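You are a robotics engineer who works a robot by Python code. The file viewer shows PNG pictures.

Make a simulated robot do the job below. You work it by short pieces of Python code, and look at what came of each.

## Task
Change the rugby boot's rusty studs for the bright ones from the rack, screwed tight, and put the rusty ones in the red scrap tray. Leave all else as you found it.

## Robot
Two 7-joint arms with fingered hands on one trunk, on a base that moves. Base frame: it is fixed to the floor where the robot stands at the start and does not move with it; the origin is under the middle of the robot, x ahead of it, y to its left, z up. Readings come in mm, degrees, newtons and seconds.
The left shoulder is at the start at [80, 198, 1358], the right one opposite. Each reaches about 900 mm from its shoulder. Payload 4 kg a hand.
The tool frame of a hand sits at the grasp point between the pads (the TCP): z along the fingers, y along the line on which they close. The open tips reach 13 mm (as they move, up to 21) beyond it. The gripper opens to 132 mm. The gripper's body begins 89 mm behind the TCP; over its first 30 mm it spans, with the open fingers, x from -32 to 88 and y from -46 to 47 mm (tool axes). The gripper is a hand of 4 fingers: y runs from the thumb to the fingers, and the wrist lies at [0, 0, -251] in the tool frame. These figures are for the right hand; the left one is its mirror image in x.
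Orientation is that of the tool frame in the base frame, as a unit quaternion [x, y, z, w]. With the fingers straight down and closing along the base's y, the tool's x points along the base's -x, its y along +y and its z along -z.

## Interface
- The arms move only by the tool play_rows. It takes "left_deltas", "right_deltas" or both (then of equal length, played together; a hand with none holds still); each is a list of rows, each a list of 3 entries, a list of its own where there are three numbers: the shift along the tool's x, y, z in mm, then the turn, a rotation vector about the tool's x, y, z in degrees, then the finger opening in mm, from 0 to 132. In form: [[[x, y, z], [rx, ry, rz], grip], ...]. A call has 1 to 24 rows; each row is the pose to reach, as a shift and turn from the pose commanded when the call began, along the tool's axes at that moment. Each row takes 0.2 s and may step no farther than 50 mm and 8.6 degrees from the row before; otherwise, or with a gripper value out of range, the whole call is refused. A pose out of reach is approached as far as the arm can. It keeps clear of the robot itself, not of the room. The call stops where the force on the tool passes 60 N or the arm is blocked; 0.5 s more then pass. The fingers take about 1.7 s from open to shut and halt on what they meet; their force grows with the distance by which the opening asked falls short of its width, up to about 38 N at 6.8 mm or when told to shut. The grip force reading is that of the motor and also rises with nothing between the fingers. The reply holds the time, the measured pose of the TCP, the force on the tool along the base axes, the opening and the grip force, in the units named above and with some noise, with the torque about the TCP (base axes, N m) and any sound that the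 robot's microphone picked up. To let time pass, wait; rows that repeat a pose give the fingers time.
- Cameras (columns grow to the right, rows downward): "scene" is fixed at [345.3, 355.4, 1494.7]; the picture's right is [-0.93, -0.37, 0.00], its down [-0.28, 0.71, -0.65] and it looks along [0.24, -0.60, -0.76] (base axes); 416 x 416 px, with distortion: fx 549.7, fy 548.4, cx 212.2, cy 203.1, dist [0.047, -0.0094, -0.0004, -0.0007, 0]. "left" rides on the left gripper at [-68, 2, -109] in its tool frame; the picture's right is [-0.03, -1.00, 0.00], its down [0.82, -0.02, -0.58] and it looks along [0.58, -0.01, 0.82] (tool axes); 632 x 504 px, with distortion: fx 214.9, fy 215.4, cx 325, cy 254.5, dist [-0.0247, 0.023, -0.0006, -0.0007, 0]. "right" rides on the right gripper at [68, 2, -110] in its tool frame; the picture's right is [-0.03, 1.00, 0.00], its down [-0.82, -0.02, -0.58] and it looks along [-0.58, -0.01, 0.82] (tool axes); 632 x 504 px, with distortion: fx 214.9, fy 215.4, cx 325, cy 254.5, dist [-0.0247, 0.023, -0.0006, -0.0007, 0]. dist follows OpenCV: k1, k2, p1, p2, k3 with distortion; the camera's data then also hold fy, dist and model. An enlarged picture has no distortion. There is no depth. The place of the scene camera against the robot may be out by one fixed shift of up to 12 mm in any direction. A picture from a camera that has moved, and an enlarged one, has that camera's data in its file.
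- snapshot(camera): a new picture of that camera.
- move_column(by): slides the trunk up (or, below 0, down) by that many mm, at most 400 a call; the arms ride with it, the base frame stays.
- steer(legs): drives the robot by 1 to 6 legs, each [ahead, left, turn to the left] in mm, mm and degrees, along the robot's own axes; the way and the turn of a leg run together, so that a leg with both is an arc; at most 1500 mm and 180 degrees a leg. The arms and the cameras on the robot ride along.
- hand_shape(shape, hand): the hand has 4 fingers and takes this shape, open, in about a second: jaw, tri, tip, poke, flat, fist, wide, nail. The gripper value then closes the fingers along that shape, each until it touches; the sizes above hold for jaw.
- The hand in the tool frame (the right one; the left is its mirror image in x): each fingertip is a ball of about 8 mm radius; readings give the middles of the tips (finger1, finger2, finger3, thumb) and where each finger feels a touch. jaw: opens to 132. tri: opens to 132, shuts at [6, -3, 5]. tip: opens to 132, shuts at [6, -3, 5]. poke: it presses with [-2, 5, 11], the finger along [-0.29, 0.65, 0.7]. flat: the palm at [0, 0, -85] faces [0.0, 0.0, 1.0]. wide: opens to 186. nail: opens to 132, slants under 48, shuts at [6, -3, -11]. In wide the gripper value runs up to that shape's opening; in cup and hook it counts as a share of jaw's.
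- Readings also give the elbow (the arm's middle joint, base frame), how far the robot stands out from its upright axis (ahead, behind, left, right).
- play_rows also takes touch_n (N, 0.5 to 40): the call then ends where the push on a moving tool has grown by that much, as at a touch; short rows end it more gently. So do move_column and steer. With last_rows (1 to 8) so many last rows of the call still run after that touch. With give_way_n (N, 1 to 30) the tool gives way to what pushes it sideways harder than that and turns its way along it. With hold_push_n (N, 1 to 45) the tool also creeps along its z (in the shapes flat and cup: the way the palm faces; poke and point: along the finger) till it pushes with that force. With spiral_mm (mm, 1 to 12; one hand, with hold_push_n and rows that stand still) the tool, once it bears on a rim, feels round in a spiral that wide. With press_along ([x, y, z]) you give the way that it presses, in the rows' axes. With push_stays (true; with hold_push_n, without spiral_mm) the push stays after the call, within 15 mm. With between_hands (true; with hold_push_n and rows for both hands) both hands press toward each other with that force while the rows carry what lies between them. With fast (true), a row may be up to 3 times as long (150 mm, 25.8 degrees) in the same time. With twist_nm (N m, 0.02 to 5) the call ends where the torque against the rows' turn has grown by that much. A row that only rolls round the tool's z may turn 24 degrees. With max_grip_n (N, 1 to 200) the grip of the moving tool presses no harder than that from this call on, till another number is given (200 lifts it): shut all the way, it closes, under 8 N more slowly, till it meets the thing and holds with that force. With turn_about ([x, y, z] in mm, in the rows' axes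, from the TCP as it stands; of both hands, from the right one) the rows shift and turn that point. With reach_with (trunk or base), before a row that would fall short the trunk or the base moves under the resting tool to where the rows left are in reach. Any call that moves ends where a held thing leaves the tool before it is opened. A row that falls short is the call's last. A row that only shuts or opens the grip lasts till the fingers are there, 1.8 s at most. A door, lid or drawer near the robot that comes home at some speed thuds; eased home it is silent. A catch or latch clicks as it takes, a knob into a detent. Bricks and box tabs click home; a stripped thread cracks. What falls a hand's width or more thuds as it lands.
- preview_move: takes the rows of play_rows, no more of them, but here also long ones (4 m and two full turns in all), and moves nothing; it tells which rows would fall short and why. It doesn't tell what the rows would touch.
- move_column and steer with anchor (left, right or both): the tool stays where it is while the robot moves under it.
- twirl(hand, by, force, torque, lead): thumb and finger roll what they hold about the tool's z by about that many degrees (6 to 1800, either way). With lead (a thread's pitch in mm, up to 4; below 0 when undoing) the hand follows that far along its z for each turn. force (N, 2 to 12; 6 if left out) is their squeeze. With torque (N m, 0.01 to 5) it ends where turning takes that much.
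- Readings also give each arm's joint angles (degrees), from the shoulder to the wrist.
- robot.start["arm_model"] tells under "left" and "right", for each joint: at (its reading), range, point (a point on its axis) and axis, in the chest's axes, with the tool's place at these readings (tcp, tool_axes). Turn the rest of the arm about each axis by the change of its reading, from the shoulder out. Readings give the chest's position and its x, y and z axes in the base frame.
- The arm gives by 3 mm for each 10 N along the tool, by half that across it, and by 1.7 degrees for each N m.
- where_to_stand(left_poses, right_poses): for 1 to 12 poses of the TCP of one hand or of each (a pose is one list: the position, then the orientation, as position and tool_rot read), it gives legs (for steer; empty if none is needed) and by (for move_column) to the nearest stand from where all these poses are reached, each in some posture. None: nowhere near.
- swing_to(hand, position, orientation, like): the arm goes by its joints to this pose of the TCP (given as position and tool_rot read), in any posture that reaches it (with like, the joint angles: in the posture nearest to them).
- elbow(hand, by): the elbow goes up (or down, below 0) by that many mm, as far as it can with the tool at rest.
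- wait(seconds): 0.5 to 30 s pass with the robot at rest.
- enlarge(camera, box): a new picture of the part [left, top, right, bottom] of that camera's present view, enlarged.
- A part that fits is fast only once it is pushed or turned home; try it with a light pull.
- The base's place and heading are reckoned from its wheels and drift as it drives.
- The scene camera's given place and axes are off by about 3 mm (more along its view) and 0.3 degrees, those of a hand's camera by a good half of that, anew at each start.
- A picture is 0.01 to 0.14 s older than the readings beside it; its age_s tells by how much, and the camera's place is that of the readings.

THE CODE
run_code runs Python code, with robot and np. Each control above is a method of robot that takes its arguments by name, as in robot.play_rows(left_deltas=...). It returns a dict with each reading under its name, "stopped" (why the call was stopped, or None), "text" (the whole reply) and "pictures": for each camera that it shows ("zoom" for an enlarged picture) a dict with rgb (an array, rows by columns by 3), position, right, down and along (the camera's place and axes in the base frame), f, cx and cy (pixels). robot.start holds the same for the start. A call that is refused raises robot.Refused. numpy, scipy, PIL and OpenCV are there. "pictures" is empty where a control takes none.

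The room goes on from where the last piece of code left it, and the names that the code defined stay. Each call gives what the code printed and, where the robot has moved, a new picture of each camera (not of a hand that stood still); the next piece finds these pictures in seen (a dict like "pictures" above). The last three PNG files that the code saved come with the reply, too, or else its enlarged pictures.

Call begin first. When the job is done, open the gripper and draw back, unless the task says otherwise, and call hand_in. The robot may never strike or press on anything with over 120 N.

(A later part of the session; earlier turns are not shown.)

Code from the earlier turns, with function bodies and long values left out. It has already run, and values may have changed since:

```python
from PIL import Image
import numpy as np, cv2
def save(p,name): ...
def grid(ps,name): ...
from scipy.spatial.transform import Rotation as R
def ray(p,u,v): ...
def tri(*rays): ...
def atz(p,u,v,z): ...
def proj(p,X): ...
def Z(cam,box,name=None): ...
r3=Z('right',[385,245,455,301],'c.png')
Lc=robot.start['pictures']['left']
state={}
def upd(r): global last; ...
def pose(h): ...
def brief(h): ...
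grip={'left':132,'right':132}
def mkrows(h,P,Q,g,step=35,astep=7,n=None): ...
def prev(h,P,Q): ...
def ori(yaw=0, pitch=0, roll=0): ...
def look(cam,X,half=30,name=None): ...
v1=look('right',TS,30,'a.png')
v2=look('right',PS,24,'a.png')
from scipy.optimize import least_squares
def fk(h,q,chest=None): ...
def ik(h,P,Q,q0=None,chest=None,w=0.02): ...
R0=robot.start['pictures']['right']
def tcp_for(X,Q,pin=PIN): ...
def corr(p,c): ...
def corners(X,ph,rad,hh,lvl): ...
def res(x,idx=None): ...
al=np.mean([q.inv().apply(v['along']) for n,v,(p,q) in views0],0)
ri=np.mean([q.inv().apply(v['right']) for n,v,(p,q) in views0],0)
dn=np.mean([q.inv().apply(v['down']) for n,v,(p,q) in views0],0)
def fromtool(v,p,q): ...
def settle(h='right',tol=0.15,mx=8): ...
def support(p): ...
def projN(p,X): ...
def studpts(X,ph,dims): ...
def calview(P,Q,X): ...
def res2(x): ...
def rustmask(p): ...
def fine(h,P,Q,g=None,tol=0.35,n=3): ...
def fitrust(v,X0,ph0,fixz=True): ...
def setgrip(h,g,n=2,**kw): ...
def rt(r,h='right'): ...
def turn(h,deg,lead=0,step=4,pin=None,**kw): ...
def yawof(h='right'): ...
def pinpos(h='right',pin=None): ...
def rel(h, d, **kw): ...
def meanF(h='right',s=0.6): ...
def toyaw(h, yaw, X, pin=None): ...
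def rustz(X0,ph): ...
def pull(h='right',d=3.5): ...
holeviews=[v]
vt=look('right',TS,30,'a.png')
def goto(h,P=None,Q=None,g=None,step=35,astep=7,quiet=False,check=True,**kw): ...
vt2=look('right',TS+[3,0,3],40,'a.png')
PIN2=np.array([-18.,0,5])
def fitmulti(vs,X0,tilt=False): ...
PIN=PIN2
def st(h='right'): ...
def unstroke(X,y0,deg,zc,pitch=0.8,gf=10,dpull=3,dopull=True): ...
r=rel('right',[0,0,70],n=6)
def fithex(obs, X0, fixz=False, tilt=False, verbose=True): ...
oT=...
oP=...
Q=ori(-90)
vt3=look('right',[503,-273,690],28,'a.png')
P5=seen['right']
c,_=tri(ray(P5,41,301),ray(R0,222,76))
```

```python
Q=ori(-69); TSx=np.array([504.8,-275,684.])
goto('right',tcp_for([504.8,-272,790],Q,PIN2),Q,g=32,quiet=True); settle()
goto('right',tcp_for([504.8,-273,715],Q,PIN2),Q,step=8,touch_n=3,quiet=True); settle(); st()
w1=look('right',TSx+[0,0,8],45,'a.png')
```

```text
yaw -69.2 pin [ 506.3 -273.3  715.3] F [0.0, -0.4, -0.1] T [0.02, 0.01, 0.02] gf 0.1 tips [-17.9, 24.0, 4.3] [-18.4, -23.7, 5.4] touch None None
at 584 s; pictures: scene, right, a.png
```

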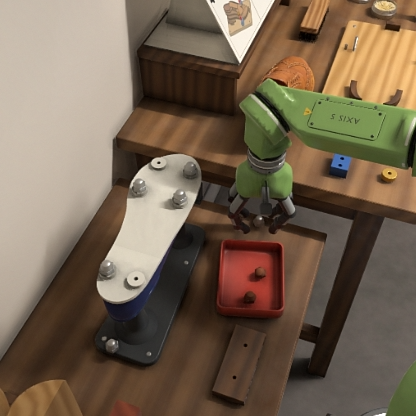

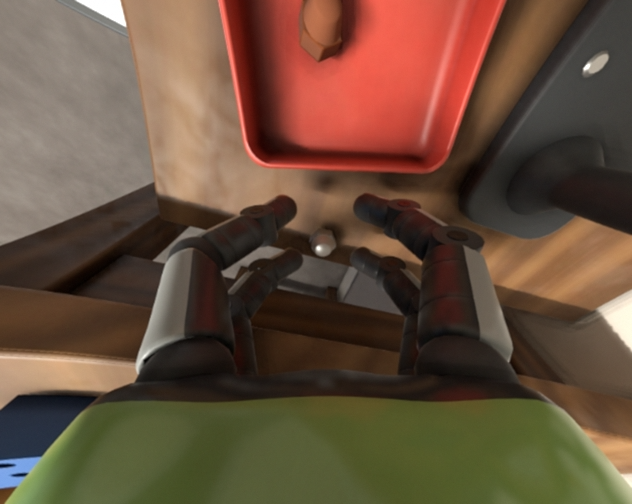

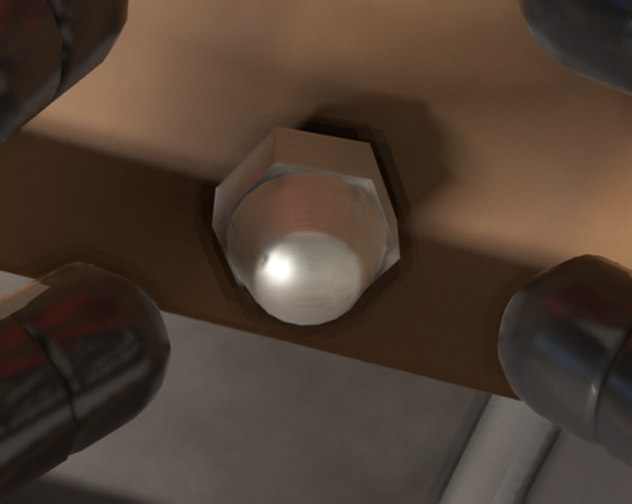

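```python
def intool(X,h='right'):
    p,q=pose(h); return q.inv().apply(np.array(X)-p)
def attool(v,u,w,z,h='right'):
    p,q=pose(h); o,d=ray(v,u,w); o=q.inv().apply(o-p); d=q.inv().apply(d); return o+d*(z-o[2])/d[2]
y=fithex([(w1,[(278,127,0),(368,141,0),(216,188,0),(274,168,1),(372,179,1),(400,257,1),(213,223,1)])],TSx); print(intool(y[:3]))
y=fithex([(w1,[(278,127,0),(368,141,0),(216,188,0),(274,168,1),(372,179,1),(400,257,1),(213,223,1)])],TSx,fixz=True); print(intool(y[:3]))
print(attool(w1,171,345,5),attool(w1,498,337,5), intool(w1['position']))
```

```text
[ 504.  -274.9  682.6    7.9    0.     0. ] rms 0.20
[-18.7  -3.   37.7]
[ 503.7 -274.1  684.     7.9    0.     0. ] rms 0.21
[-17.8  -3.   36.3]
[-14.1 -15.4   5. ] [-14.   15.4   5. ] [  70.4    1.2 -109.4]
at 584 s; pictures: none, as the robot has not moved
```

```python
w2=Z('right',[265,185,385,281],'a.png')
```

```text
at 584 s; pictures: a.png
```

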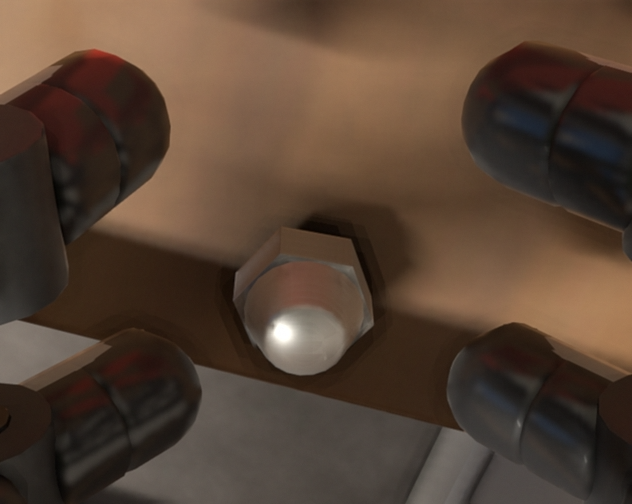

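```python
from PIL import ImageDraw
def overlay(v,h='right',name='a.png',extra=None,usecam=False):
    im=Image.fromarray(v['rgb']); d=ImageDraw.Draw(im); p,q=pose(h)
    w=v if usecam else fromtool(v,p,q) if h=='right' else v
    for t in state[h+'_fingertips']:
        X=p+q.apply(t); u=projN(w,X[None])[0]; r=8*w['f']/((X-w['position'])@w['along'])
        d.ellipse([u[0]-r,u[1]-r,u[0]+r,u[1]+r],outline=(0,255,0))
    if extra is not None:
        for u in projN(w,np.array(extra)): d.ellipse([u[0]-2,u[1]-2,u[0]+2,u[1]+2],fill=(255,255,0))
    im.save(name)
overlay(w2,name='a.png'); overlay(w2,name='b.png',usecam=True)
print(state['right_fingertips']); upd(robot.wait(seconds=0.5)); st()
```

```text
[[18.1, 24.5, 4.7], [-17.9, 24.0, 4.3], [-18.4, -23.7, 5.4], [19.2, -24.1, 5.9]]
yaw -69.2 pin [ 506.3 -273.3  715.4] F [-0.1, 0.5, -0.6] T [0.01, -0.01, 0.0] gf 0.0 tips [-17.9, 24.0, 4.3] [-18.4, -23.7, 5.4] touch None None
at 584 s; pictures: scene, a.png, b.png
```

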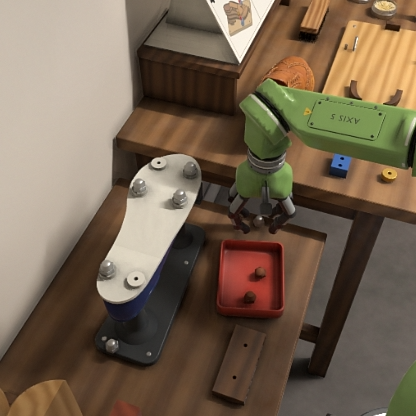

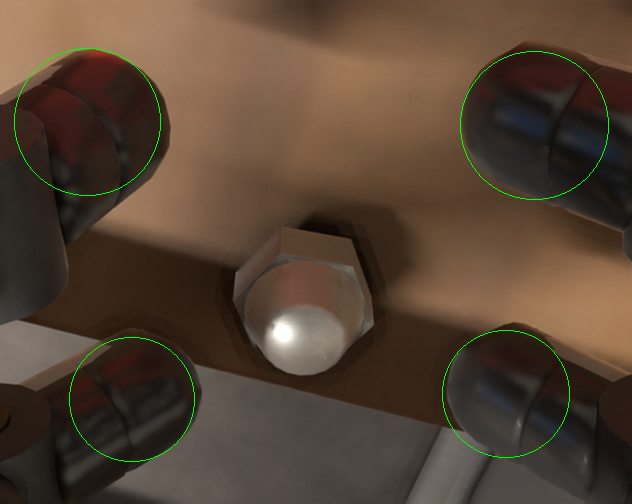

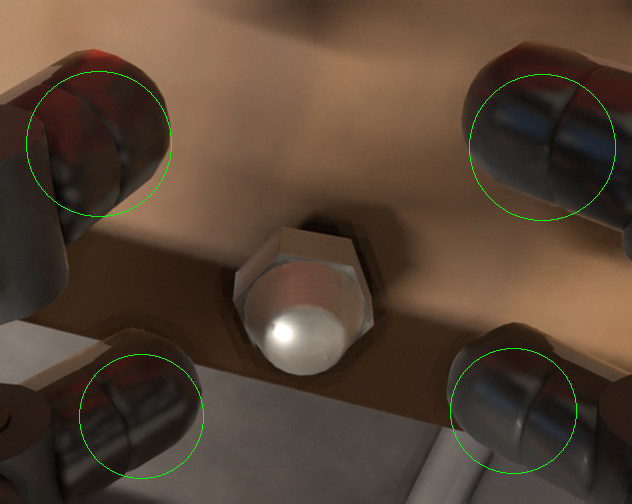

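```python
MOUNT={'right':np.array([67.5,1.4,-110.3]),'left':np.array([-68.,2,-109])}
AX={'right':(ri,dn,al)}
Lq=R.from_quat(robot.start['left_tool_rot']); AX['left']=tuple(Lq.inv().apply(Lc[k]) for k in('right','down','along'))
def relview(v,h='right',q=None):
    # the picture with its camera placed relative to the TCP, in base-parallel axes
    q=pose(h)[1] if q is None else q
    w=dict(v); w['position']=q.apply(MOUNT[h]); w['right'],w['down'],w['along']=[q.apply(a) for a in AX[h]]; return w
def toolrel(h,d,rv=(0,0,0),n=None,hold=0,**kw):
    d=np.array(d,float); rv=np.array(rv,float)
    if n is None: n=int(max(1,np.ceil(np.linalg.norm(d)/8),np.ceil(np.linalg.norm(rv)/6)))
    rows=[[(d*i/n).tolist(),(rv*i/n).tolist(),grip[h]] for i in range(1,n+1)]; rows+=[rows[-1]]*hold
    return upd(robot.play_rows(**{h+'_deltas':rows},**kw))
q=pose('right')[1]
y=fithex([(relview(w1),[(278,127,0),(368,141,0),(216,188,0),(274,168,1),(372,179,1),(400,257,1),(213,223,1)])],q.apply([-18,-3,37.])); s_=q.inv().apply(y[:3]); print(s_)
toolrel('right',[s_[0]+18,s_[1],10],touch_n=3); settle(); st()
w1=look('right',TSx+[0,0,8],45,'a.png')
```

```text
[  5.5 -20.9 -36.9   7.9   0.    0. ] rms 0.20
[-21.5  -2.5  36.9]
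yaw -69.3 pin [ 505.2 -277.3  704.5] F [-0.3, -0.5, -0.6] T [-0.01, 0.02, -0.02] gf 0.0 tips [-17.9, 24.0, 4.3] [-18.4, -23.7, 5.4] touch None None
at 586 s; pictures: scene, right, a.png
```

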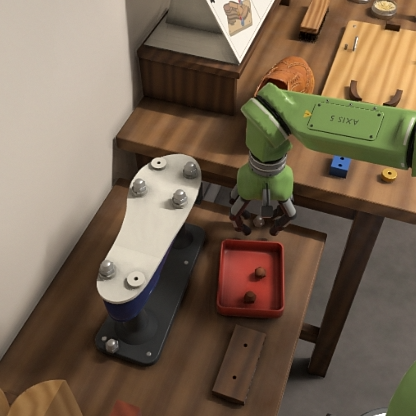

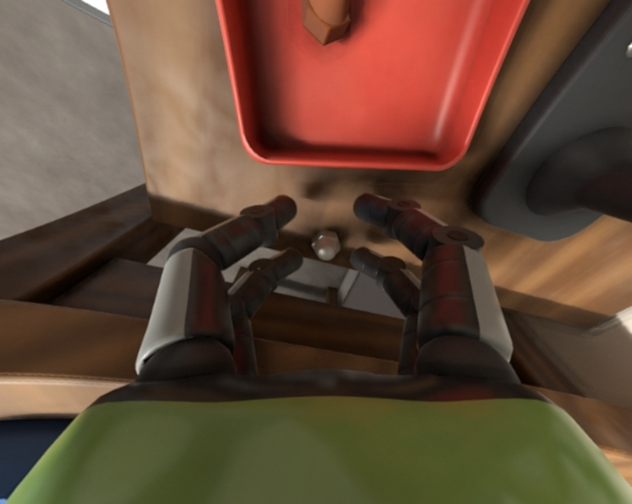

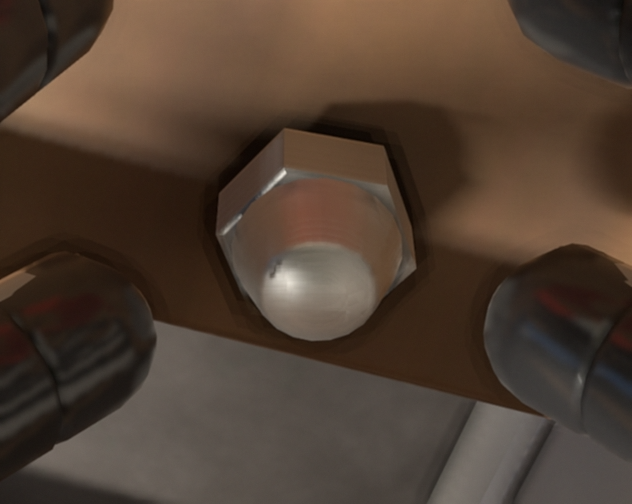

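```python
def hexrel(v,o,guess,h='right',**kw):
    q=pose(h)[1]; y=fithex([(relview(v,h),o)],q.apply(guess),verbose=False,**kw); s=q.inv().apply(y[:3]); print('stud in tool',s,'phase %.1f'%y[3],'tilt',y[4:6]); return s,y
s_,y=hexrel(w1,[(284,128,0),(384,144,0),(219,196,0),(284,168,1),(388,184,1),(416,267,1),(217,235,1)],[-18,0,27.])
toolrel('right',[s_[0]+18,s_[1],s_[2]-11],n=7,touch_n=2.5); settle(); st()
w1=look('right',TSx+[0,0,8],45,'a.png')
```

```text
stud in tool [-16.8   0.2  25.6] phase 8.3 tilt [0. 0.]
yaw -69.3 pin [ 505.  -276.7  690.4] F [0.1, 0.9, -0.3] T [0.0, 0.03, -0.03] gf 0.2 tips [-17.9, 24.0, 4.3] [-18.4, -23.7, 5.4] touch None None
at 589 s; pictures: scene, right, a.png
```

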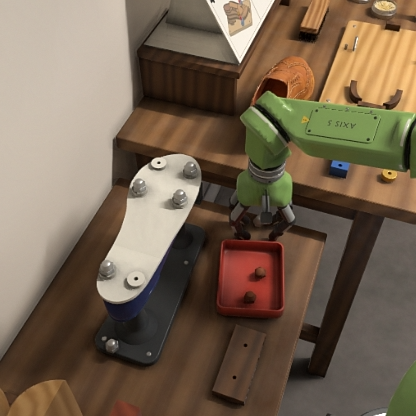

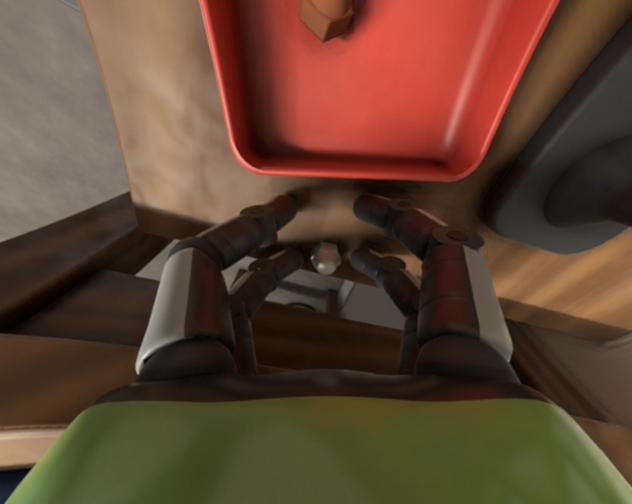

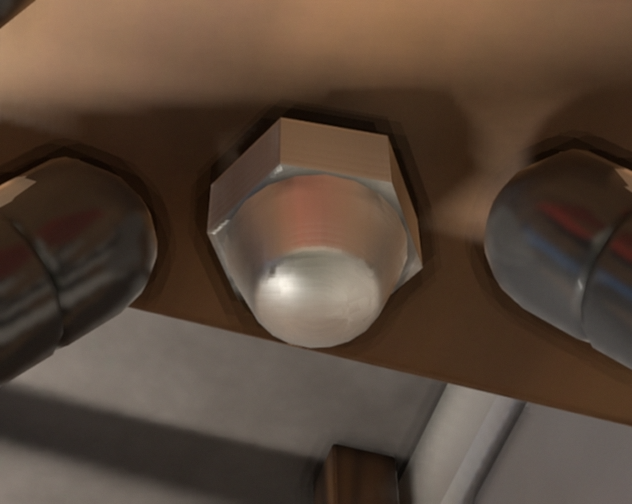

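```python
s_,y=hexrel(w1,[(281,117,0),(388,135,0),(211,184,0),(280,165,1),(392,182,1),(423,266,1),(207,233,1)],[-18,0,11.])
toolrel('right',[np.clip(s_[0]+18,-1.5,1.5),-0.6,0],n=1,hold=1); settle()
setgrip('right',24,3); st()
w1=look('right',TSx+[0,0,8],45,'a.png')
```

```text
stud in tool [-18.   -0.   11.4] phase 7.8 tilt [0. 0.]
yaw -69.3 pin [ 505.1 -276.7  690.5] F [0.8, -0.1, -0.1] T [0.0, 0.01, 0.01] gf 0.1 tips [-18.2, 20.1, 6.4] [-17.8, -20.6, 5.2] touch None None
at 592 s; pictures: scene, right, a.png
```

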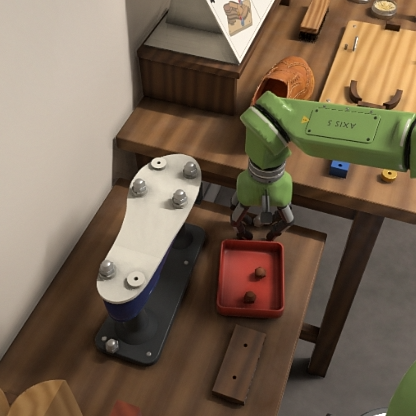

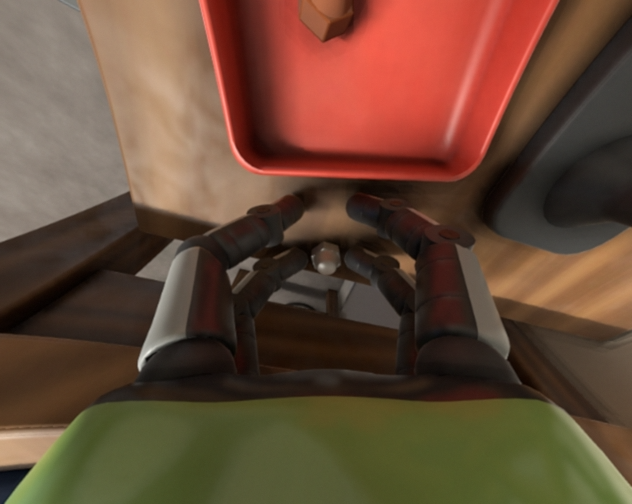

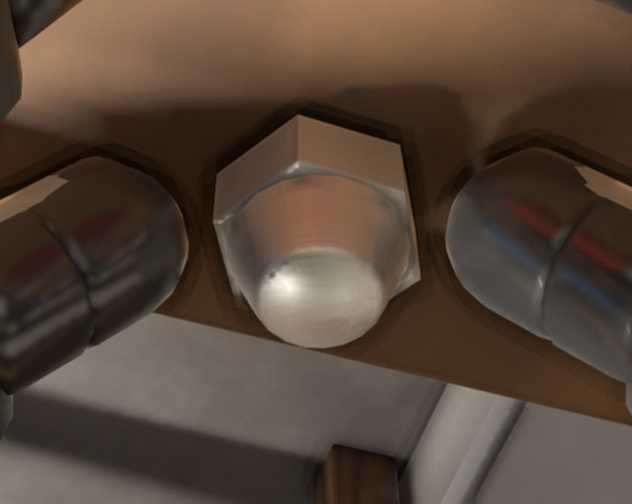

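```python
setgrip('right',0,6,max_grip_n=4); st()
setgrip('right',0,4,max_grip_n=12); st()
w1=look('right',TSx+[0,0,8],45,'a.png')
toolrel('right',[2,0,-24],n=4); settle(); st()
w3=look('right',pinpos(),45,'b.png')
```

```text
yaw -69.3 pin [ 504.6 -276.3  689.9] F [-0.2, 0.7, -0.1] T [-0.01, 0.0, -0.01] gf 4.1 tips [-18.5, 14.5, 4.9] [-18.2, -15.3, 5.3] touch [None, [-19.5, 8.8, 4.8], [-18.0, -8.9, 5.0], None] None
yaw -69.3 pin [ 504.5 -276.3  689.8] F [0.2, -0.6, -0.6] T [0.02, 0.01, 0.01] gf 12.5 tips [-18.5, 14.5, 4.9] [-18.9, -14.5, 4.7] touch [None, [-18.8, 9.4, 5.3], [-18.0, -9.1, 5.4], None] None
yaw -69.2 pin [ 503.2 -274.6  716. ] F [-0.4, -0.5, -0.1] T [0.0, 0.0, 0.0] gf 12.3 tips [-18.5, 14.5, 4.9] [-18.9, -14.5, 4.7] touch [None, [-18.7, 9.7, 5.1], [-18.1, -8.5, 3.8], None] None
at 597 s; pictures: scene, right, a.png, b.png
```

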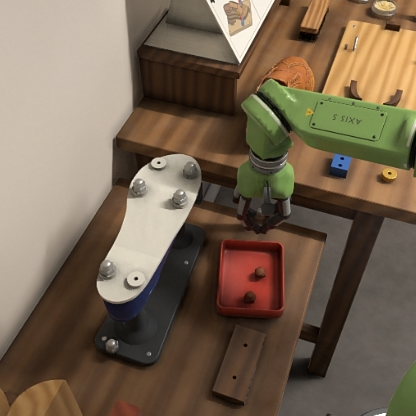

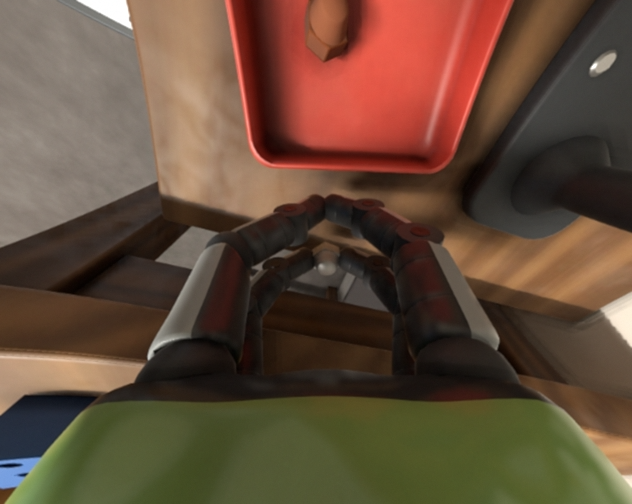

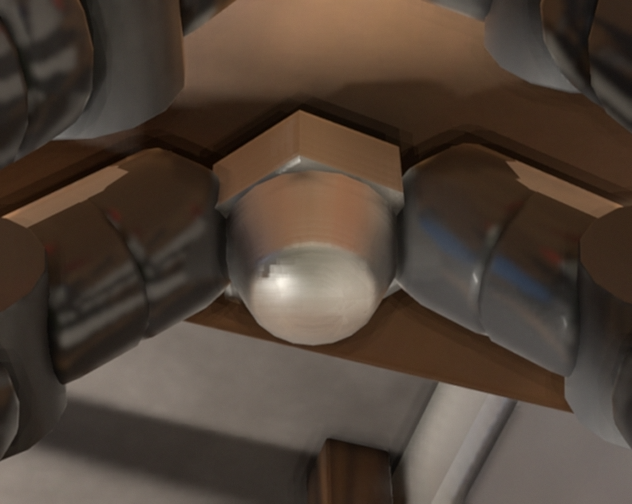

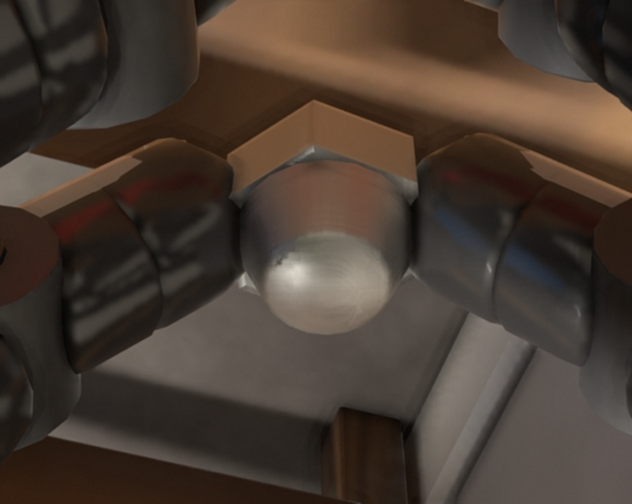

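```python
goto('right',tcp_for([503,-268,810],Q,PIN2),Q,step=15,quiet=True)
goto('right',tcp_for([490,-170,900],Q,PIN2),Q,quiet=True)
Q=ori(55)
goto('right',tcp_for([540,-20,925],Q,PIN2),Q,quiet=True)
fine('right',tcp_for([596.7,10.6,885],Q,PIN2),Q,tol=1); st()
w3=look('right',pinpos()+[0,0,-12],45,'a.png')
```

```text
right t 612.6 pos [586.8  -4.5 888.6] z [-0.0, 0.004, -1.0] y [-0.817, 0.577, 0.003] F [0.7, 0.5, -0.3] T [-0.03, -0.01, -0.02] w 1.5 gf 11.8 stopped None
yaw 54.8 pin [597.2  10.2 883.7] F [0.7, 0.5, -0.3] T [-0.03, -0.01, -0.02] gf 11.8 tips [-18.1, 13.5, 4.9] [-18.9, -14.5, 4.7] touch [None, [-19.4, 9.1, 4.5], [-18.1, -8.8, 5.3], None] None
at 613 s; pictures: scene, right, a.png
```

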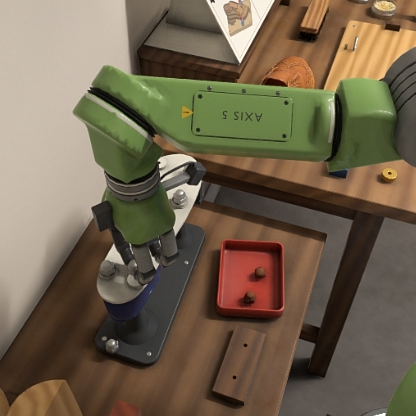

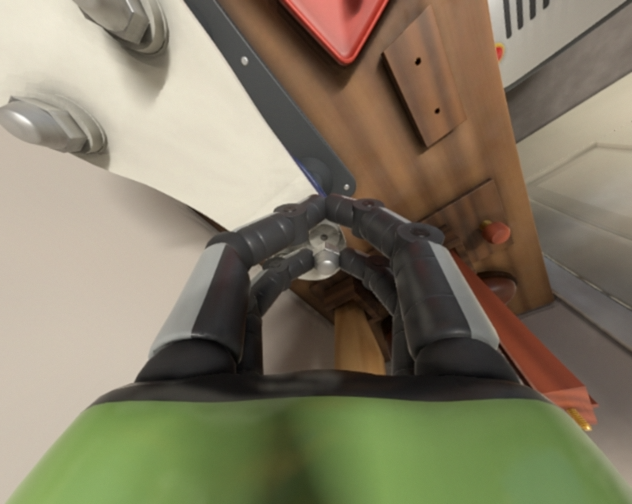

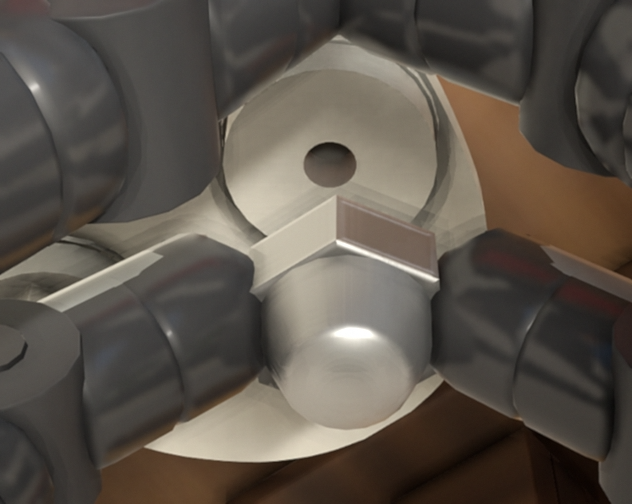

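```python
def drawstud(v,X,ph,tilt=(0,0),name='a.png',extra=None):
    Rt=R.from_rotvec([tilt[0],tilt[1],0],degrees=True); im=Image.fromarray(v['rgb']); d=ImageDraw.Draw(im)
    def poly(P,c): 
        U=projN(v,Rt.apply(P)+X); d.line([tuple(u) for u in np.vstack([U,U[:1]])],fill=c)
    a=np.radians(np.arange(0,360,10)); ring=lambda r,z: np.c_[r*np.cos(a),r*np.sin(a),np.full(len(a),z)]
    poly(corners(np.zeros(3),ph,10.4,8,0),(255,0,0)); poly(corners(np.zeros(3),ph,10.4,8,1),(0,255,0)); poly(ring(5.8,15.2),(0,255,255)); poly(ring(2,-5),(255,255,0))
    im.save(name)
o=[(337,195,0),(434,232,0),(251,249,0),(337,242,1),(437,280,1),(254,294,1)]
s_,y=hexrel(w3,o,[-18,0,11.]); drawstud(relview(w3),y[:3],y[3],name='a.png')
s2,y2=hexrel(w3,o,[-18,0,11.],tilt=True)
w4=look('right',pinpos()+[0,0,0],22,'b.png')
```

```text
stud in tool [-21.1   0.4  15.2] phase 59.3 tilt [0. 0.]
stud in tool [-21.1   0.3  15.3] phase 59.0 tilt [-0.5 -0.3]
at 613 s; pictures: a.png, b.png
```

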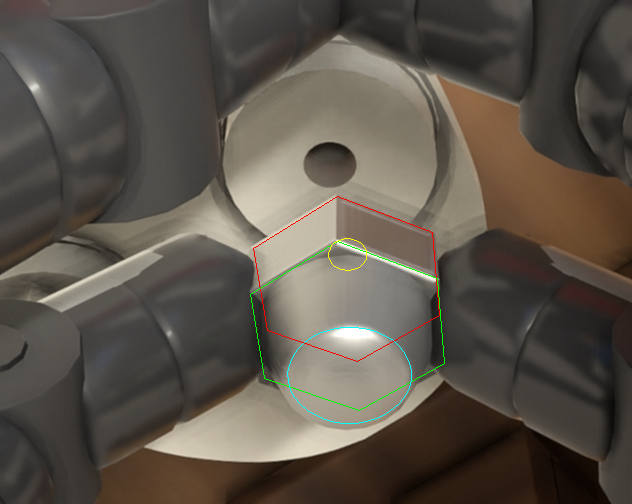

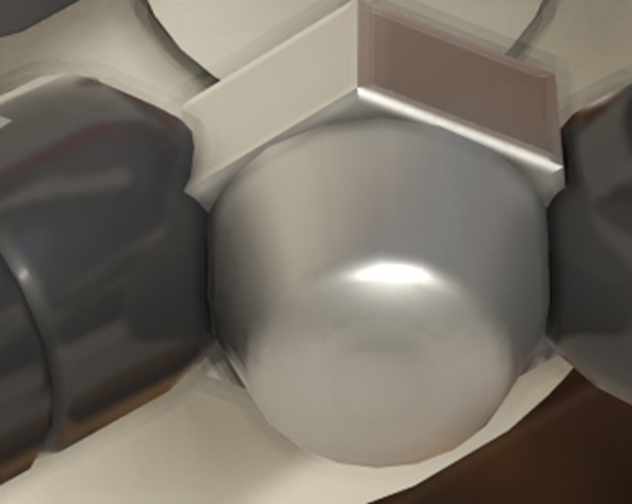

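```python
def toolray(v,u,w,z,h='right'):
    vv=relview(v,h,R.identity()); o,d=ray(vv,u,w); return o+d*(z-o[2])/d[2]
def circfit(v,pts,rad,guess,h='right',fixz=False):
    vv=relview(v,h,R.identity())
    def f(c):
        z=guess[2] if fixz else c[2]
        return [np.linalg.norm(toolray(v,u,w,z,h)[:2]-c[:2])-rad for u,w in pts]
    s=least_squares(f,guess); return s.x,np.round(s.fun,2)
pts=[(331,69),(280,79),(243,110),(224,160),(232,205),(380,80),(418,112),(436,160),(428,208)]
for z in (33,35,37): print(z,toolray(w3,330,165,z),[round(float(np.linalg.norm(toolray(w3,u,w,z)[:2]-toolray(w3,330,165,z)[:2])),1) for u,w in pts])
# boss radius from the toe picture
hv0=holeviews[0]; print([round(float(np.linalg.norm(atz(hv0,u,w,871.5)-atz(hv0,326,250,871.5))),1) for u,w in [(201,245),(452,245),(327,117)]])
q=pose('right')[1]
yy=fithex([(relview(w3),o)],q.apply([-18,0,11.4]),fixz=True); print(q.inv().apply(yy[:3]))
```

```text
33 [-17.8  -1.4  33. ] [11.8, 11.9, 11.6, 11.7, 12.2, 11.8, 11.6, 11.7, 12.4]
35 [-19.   -1.5  35. ] [12.0, 12.0, 11.8, 11.9, 12.4, 11.9, 11.8, 11.9, 12.5]
37 [-20.2  -1.5  37. ] [12.1, 12.2, 11.9, 12.0, 12.5, 12.1, 11.9, 12.0, 12.7]
[11.7, 11.8, 11.9]
[ 10.3  15.5 -11.3  59.4   0.    0. ] rms 0.24
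[-18.6   0.5  11.4]
at 613 s; pictures: none, as the robot has not moved
```

```python
toolrel('right',[0,-1.9,14.5],n=5,touch_n=2); settle(); st()
w3=look('right',pinpos()+[0,0,-8],30,'a.png')
```

```text
yaw 54.8 pin [597.9   7.7 869.3] F [-0.2, 0.5, 0.4] T [0.01, 0.0, 0.01] gf 11.8 tips [-18.1, 13.5, 4.9] [-18.9, -14.5, 4.7] touch [None, [-18.6, 8.8, 4.8], [-17.8, -9.6, 4.7], None] None
at 615 s; pictures: scene, right, a.png
```

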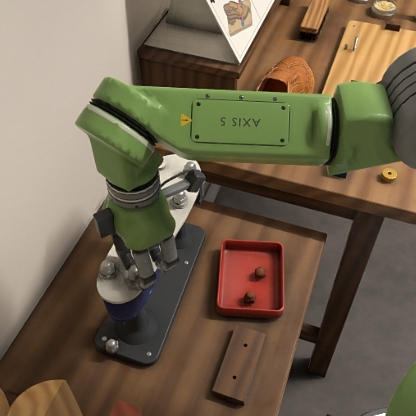

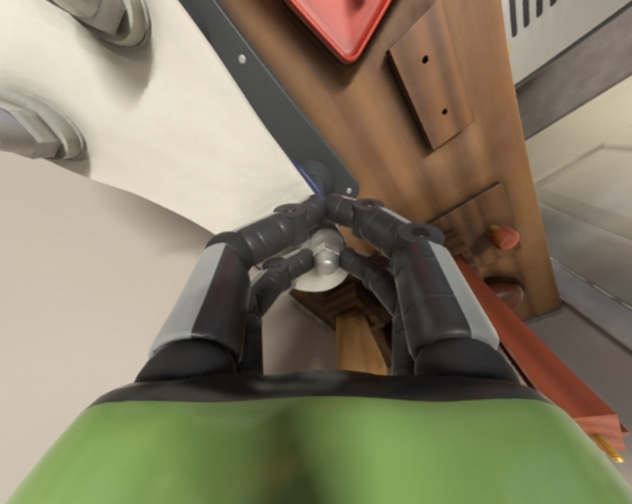

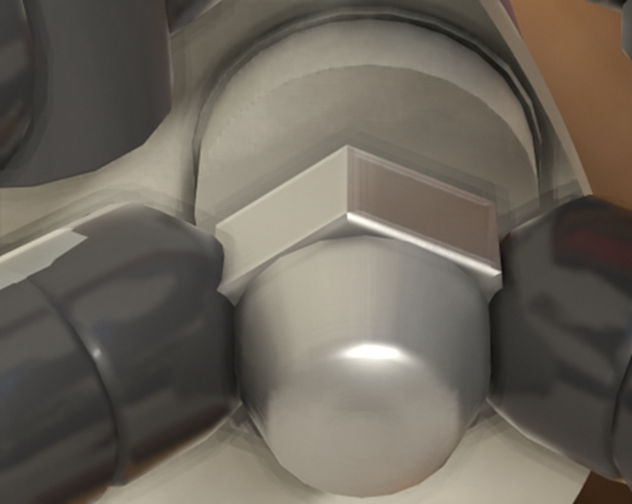

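```python
pts=[(365,64),(290,78),(232,118),(203,165),(197,215),(440,75),(500,115),(530,165),(537,205)]
c,e=circfit(w3,pts,11.9,np.array([-18.5,0,20.]),fixz=True); print(c,e)
c2,e=circfit(w3,pts,11.9,np.array([-18.5,0,20.])); print(c2,e)
q=pose('right')[1]
yy=fithex([(relview(w3),[(348,145,0),(494,200,0),(216,225,0),(349,214,1),(500,274,1)])],q.apply([-18,0,11.4]),fixz=True); s_=q.inv().apply(yy[:3]); print(s_)
```

```text
[-19.1   0.6  20. ] [-0.1  0.  -0.  -0.1 -0.1  0.1  0.  -0.1 -0.1]
[-19.9   0.6  21.5] [-0.1  0.   0.   0.  -0.   0.1  0.  -0.  -0. ]
[ 10.5  15.4 -11.3  58.8   0.    0. ] rms 0.07
[-18.5   0.3  11.4]
at 615 s; pictures: none, as the robot has not moved
```

```python
toolrel('right',[-0.6,0.2,2],n=2,hold=1); settle(); st()
toolrel('right',[0,0,6],n=12,touch_n=1.5); settle(); st(); print(meanF(s=1))
w3=look('right',pinpos()+[0,0,-8],30,'a.png')
```

```text
yaw 54.8 pin [596.6  10.8 868.1] F [-0.1, 0.8, -0.1] T [0.01, 0.0, 0.01] gf 12.4 tips [-18.1, 13.5, 4.9] [-18.9, -14.5, 4.7] touch [None, [-19.2, 9.3, 5.4], [-18.0, -9.1, 4.8], None] None
yaw 54.8 pin [598.1   8.5 863. ] F [0.8, -2.2, -0.9] T [0.0, 0.0, 0.01] gf 11.7 tips [-18.1, 13.5, 4.9] [-18.9, -14.5, 4.7] touch [None, [-19.2, 8.6, 4.2], [-18.4, -9.2, 4.8], None] None
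[-0.3 -1.6 -0.4]
at 620 s; pictures: scene, right, a.png
```

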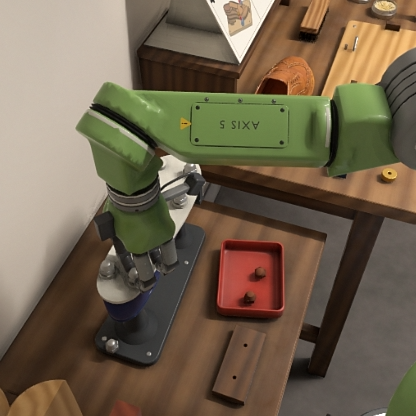

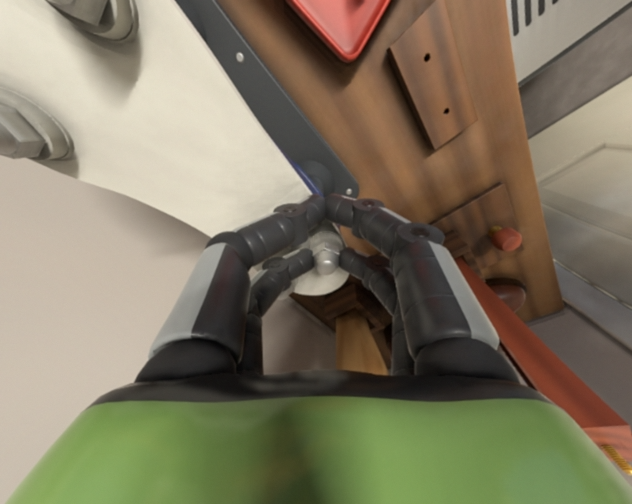

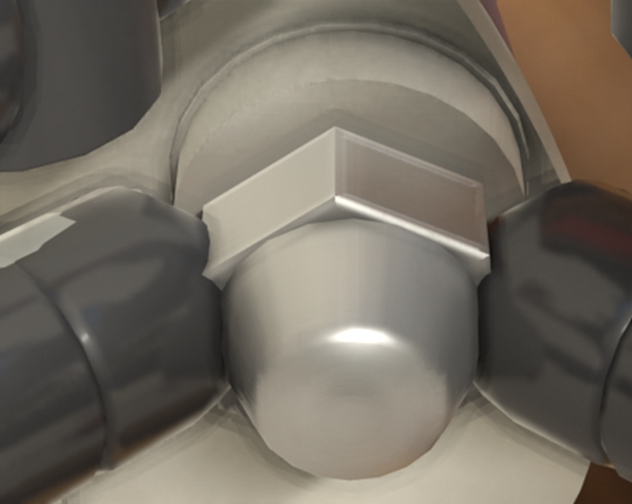

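```python
pts=[(350,80),(275,92),(215,130),(182,175),(425,90),(482,125),(517,170)]
print(circfit(w3,pts,11.9,np.array([-18.5,0,15.])))
for i in range(3):
    toolrel('right',[0,0,1],n=1,hold=1); f=meanF(s=1); print(f,pinpos())
    if f[2]>1.5: break
st()
w3=look('right',pinpos()+[0,0,-8],30,'a.png')
```

```text
(array([-17.2,   0.2,  12.7]), array([-0.1,  0. , -0. ,  0. ,  0.1, -0. , -0. ]))
[-0.7 -1.   1.2] [598.2   8.4 862.8]
[-1.2 -1.3  3.2] [596.3   8.7 863.6]
yaw 54.8 pin [596.3   8.7 863.6] F [-1.8, -1.0, 3.3] T [0.01, -0.02, 0.02] gf 11.9 tips [-18.1, 13.5, 4.9] [-18.9, -14.5, 4.7] touch [None, [-19.0, 8.8, 4.8], [-17.9, -8.7, 5.3], None] None
at 623 s; pictures: scene, a.png
```

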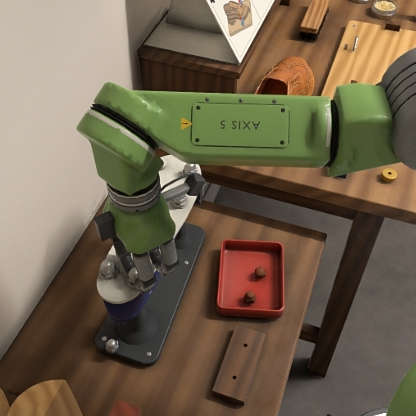

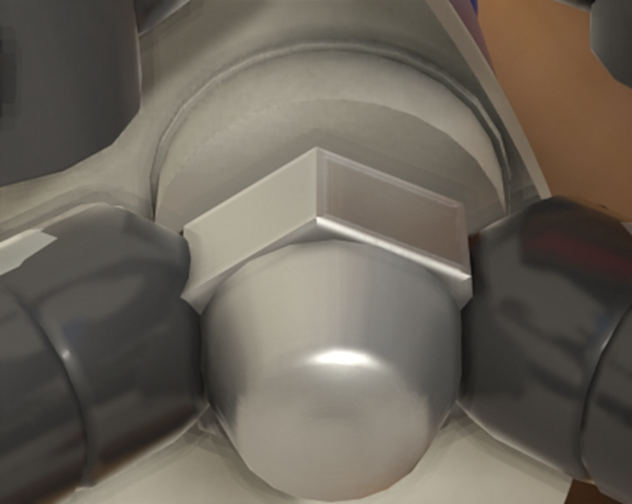

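```python
pin=np.array([-18.5,0.2,5])
for i in range(3):
    turn('right',38,lead=0.1,step=5,pin=pin,twist_nm=0.12); st()
    if last['stopped']: break
f0=meanF(s=1); rel('right',[0,0,3.5],hold=1); f1=meanF(s=1); print(f0,f1); st()
w3=look('right',pinpos()+[0,0,-8],30,'a.png')
```

```text
yaw 16.9 pin [598.2   9.  864.7] F [0.7, -1.7, 2.2] T [-0.01, -0.02, -0.04] gf 12.1 tips [-18.1, 13.5, 4.9] [-18.9, -14.5, 4.7] touch [None, [-19.2, 9.3, 5.5], [-17.7, -8.2, 4.8], None] None
yaw -21.6 pin [597.9  10.6 862.4] F [0.0, -3.3, 4.5] T [-0.03, -0.06, -0.05] gf 12.2 tips [-18.1, 13.5, 4.9] [-17.7, -15.5, 5.2] touch [None, [-19.2, 8.9, 5.6], [-17.7, -9.0, 6.1], None] None
yaw -59.1 pin [597.5   9.4 863.3] F [-0.8, -1.3, 2.5] T [-0.07, 0.01, 0.02] gf 12.0 tips [-18.1, 13.5, 4.9] [-18.1, -14.4, 5.0] touch [None, [-19.4, 9.5, 4.4], [-18.3, -8.8, 4.6], None] None
[-0.8 -1.5  2.8] [ 0.2 -1.6 -2. ]
yaw -59.0 pin [598.1  10.6 863.9] F [0.9, -2.2, -2.6] T [0.04, 0.03, 0.04] gf 12.1 tips [-18.1, 13.5, 4.9] [-17.7, -15.4, 4.8] touch [None, [-18.6, 8.4, 5.6], [-18.3, -8.5, 5.0], None] None
at 632 s; pictures: scene, right, a.png
```

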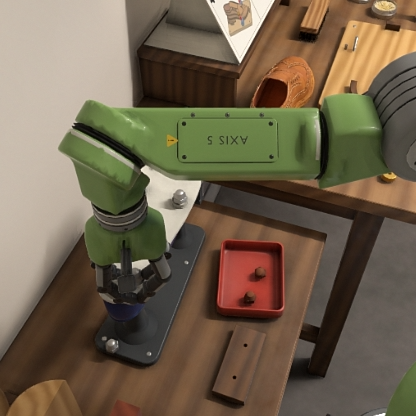

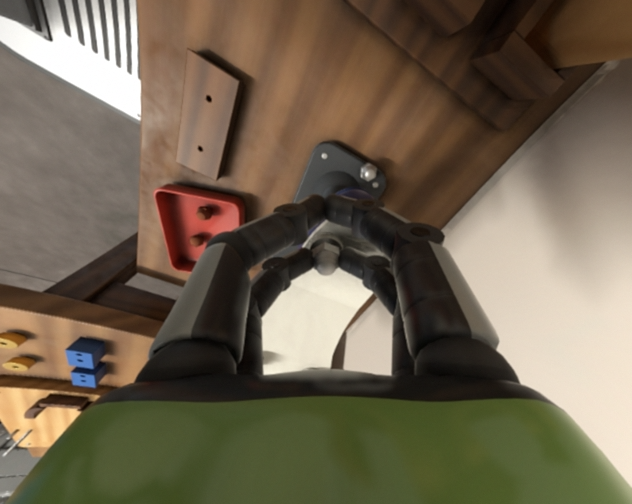

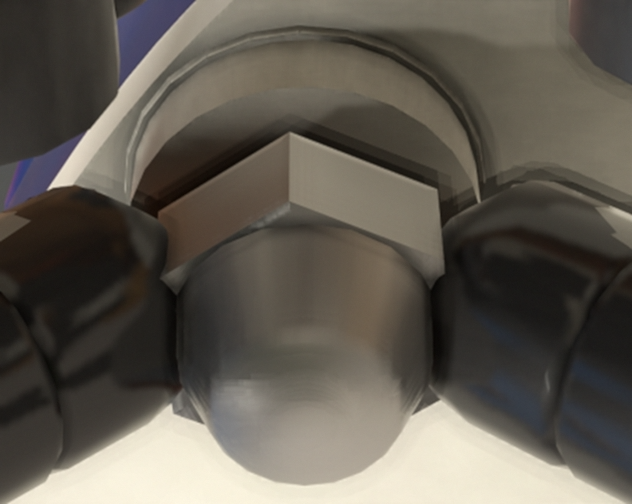

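```python
rel('right',[0,0,-1.5])
def instroke(X,y0,deg,zc,gf=12,tw=0.1,pitch=0.8):
    if grip['right']<25: setgrip('right',29,max_grip_n=200)
    toyaw('right',y0,np.r_[X[:2],zc]); Fo=state['right_ft_force']; to=last.get('right_touch')
    setgrip('right',0,4,max_grip_n=gf); t0=last.get('right_touch')
    t=np.array(state['right_fingertips']); a,b=(0,3) if PIN[0]>0 else (1,2); pin=np.array([PIN[0],(t[a,1]+t[b,1])/2*0.7,5])
    ya=yawof()
    turn('right',deg,lead=pitch*deg/360,step=6,pin=pin,twist_nm=tw); stop=last['stopped']; F=state['right_ft_force']; T=state['right_torque']
    d=(ya-yawof())%360
    print('open',to,'pin',pin,'z %.1f'%pinpos()[2],'turned %.0f'%d,'F',F,'T',T,last.get('right_touch'),stop)
    return d,stop
HEEL=np.array([597.2,10.2,853.8]); done=114
for i in range(5):
    d,stop=instroke(HEEL,63,121,863.2); done+=d
    if stop: break
print(done)
w3=look('right',pinpos()+[0,0,-8],30,'a.png')
```

```text
open None pin [-18.    0.2   5. ] z 861.0 turned 121 F [0.3, -6.0, 0.8] T [-0.06, -0.02, -0.03] [None, [-17.4, 8.9, 6.1], [-17.7, -9.7, 6.5], None] None
open None pin [-18.   -0.6   5. ] z 862.2 turned 121 F [1.4, -1.8, -0.5] T [-0.02, -0.04, 0.0] [None, [-18.5, 8.6, 4.9], [-18.7, -11.0, 5.4], None] None
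open None pin [-18.    0.2   5. ] z 863.3 turned 121 F [-0.1, -4.9, -3.2] T [-0.02, 0.03, -0.05] [None, [-18.8, 9.2, 4.6], [-17.9, -9.1, 5.6], None] None
open None pin [-18.   -0.2   5. ] z 863.4 turned 121 F [1.5, -3.3, 0.3] T [-0.02, 0.03, 0.0] [None, [-19.0, 9.2, 4.9], [-18.3, -9.1, 5.8], None] None
open None pin [-18.   -0.5   5. ] z 861.6 turned 121 F [0.9, -0.9, 0.1] T [0.05, -0.01, 0.01] [None, [-18.9, 8.0, 4.5], [-18.9, -9.3, 4.8], None] None
720.1405561704738
at 702 s; pictures: scene, a.png
```

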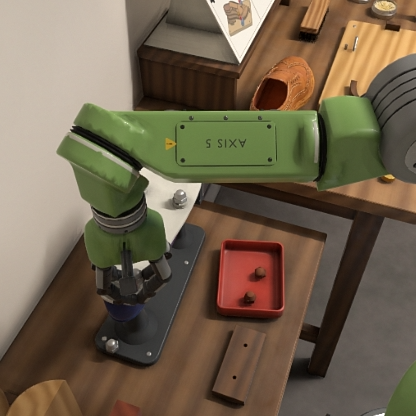

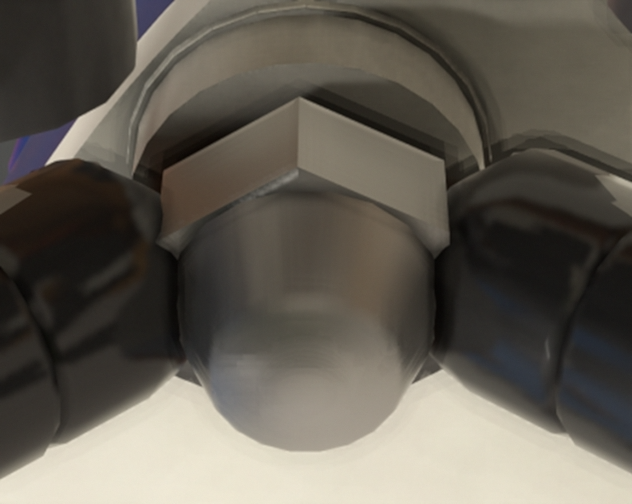

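```python
for i in range(8):
    d,stop=instroke(HEEL,62.5,120,862.8,gf=14); done+=d
    if stop: break
print(done)
w3=look('right',pinpos()+[0,0,-8],30,'a.png')
```

```text
open None pin [-18.    0.2   5. ] z 863.6 turned 120 F [0.8, -2.3, -1.8] T [0.0, 0.02, 0.04] [None, [-19.1, 8.6, 5.0], [-17.4, -9.0, 5.0], None] None
open None pin [-18.    0.8   5. ] z 862.7 turned 121 F [-0.7, -5.3, -1.0] T [-0.04, 0.05, -0.01] [None, [-19.0, 9.4, 5.3], [-18.1, -9.2, 5.4], None] None
open None pin [-18.   -0.3   5. ] z 863.1 turned 120 F [1.7, -3.3, -2.2] T [0.04, 0.03, 0.02] [None, [-19.3, 9.1, 5.1], [-18.6, -9.9, 4.8], None] None
open None pin [-18.    0.3   5. ] z 862.2 turned 121 F [1.7, -4.8, -1.2] T [-0.03, -0.01, 0.0] [None, [-19.2, 7.8, 5.3], [-17.6, -10.0, 4.4], None] None
open None pin [-18.    0.7   5. ] z 862.2 turned 120 F [0.6, -7.0, 1.0] T [-0.1, 0.03, -0.04] [None, [-19.2, 9.3, 4.3], [-18.4, -9.0, 7.2], None] None
open None pin [-18.   -0.1   5. ] z 862.6 turned 120 F [0.9, -2.6, -0.7] T [-0.06, 0.04, 0.12] [None, [-18.7, 9.0, 4.1], [-18.6, -10.1, 4.6], None] stopped in row 20 (right hand): the torque grew by the amount asked; the commanded pose is now the measured one
1440.94740960744
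at 789 s; pictures: scene, a.png
```

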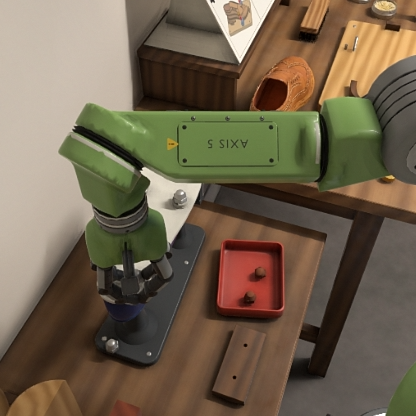

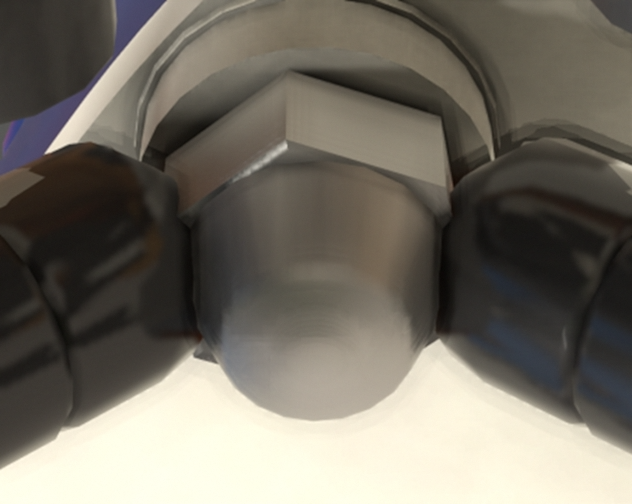

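```python
setgrip('right',29,max_grip_n=200)
toyaw('right',10.5,np.r_[HEEL[:2],862.7]); settle()
wa=look('right',HEEL+[0,0,6],30,'a.png'); qa=pose('right')[1]
setgrip('right',0,8,max_grip_n=24); st()
def meanT(h='right',n=4):
    T=[]
    for i in range(n):
        r=upd(robot.wait(seconds=0.5)); p,q=pose(h)
        T.append(np.array(r[h+'_torque'])-np.cross(q.apply(PIN)/1000,np.array(r[h+'_ft_force'])))
        for l in r['text'].split('\n'):
            if 'sound' in l or 'hear' in l: print(l)
    return np.round(np.mean(T,0),3).tolist()
def tighten(maxT,nmax=10,dstep=3):
    for i in range(nmax):
        r=turn('right',dstep,step=1.5)
        for l in r['text'].split('\n'):
            if 'sound' in l or 'hear' in l: print(l)
        T=meanT(n=2); print('yaw %.1f'%yawof(),T,state['right_ft_force'],last.get('right_touch'))
        if T[2]>maxT: break
tighten(0.22)
wb=look('right',HEEL+[0,0,6],30,'b.png')
```

```text
yaw 10.8 pin [596.8   9.1 862.7] F [0.3, 0.0, -4.0] T [0.0, 0.09, 0.01] gf 23.8 tips [-17.9, 12.6, 4.1] [-17.4, -14.1, 4.3] touch [None, [-19.6, 8.7, 3.6], [-17.8, -10.2, 3.7], None] None
yaw 8.0 [0.015, 0.022, 0.113] [-0.5, -0.3, -3.6] [None, [-18.6, 8.5, 4.9], [-17.9, -10.3, 4.3], None]
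yaw 5.0 [0.01, 0.016, 0.163] [0.8, -2.3, -2.9] [None, [-19.1, 9.1, 4.7], [-18.8, -9.4, 5.5], None]
yaw 2.3 [-0.019, 0.004, 0.181] [1.5, -1.0, -2.9] [None, [-18.9, 9.1, 4.9], [-18.3, -10.0, 5.1], None]
yaw -0.8 [-0.006, -0.01, 0.187] [1.2, -0.8, -2.8] [None, [-19.5, 8.5, 4.8], [-18.1, -9.7, 4.9], None]
yaw -3.9 [-0.022, -0.003, 0.181] [1.2, -1.1, -3.9] [None, [-19.1, 9.1, 3.9], [-17.8, -9.6, 4.4], None]
yaw -6.7 [-0.017, 0.004, 0.188] [1.5, -1.5, -4.1] [None, [-19.1, 8.4, 4.3], [-18.3, -10.5, 4.0], None]
yaw -10.0 [0.003, -0.003, 0.207] [1.3, -1.5, -3.6] [None, [-18.9, 9.0, 4.2], [-17.6, -10.1, 5.4], None]
yaw -12.9 [-0.014, -0.009, 0.278] [1.5, -2.8, -3.9] [None, [-19.2, 8.6, 3.6], [-18.4, -9.6, 3.8], None]
at 813 s; pictures: scene, right, a.png, b.png
```

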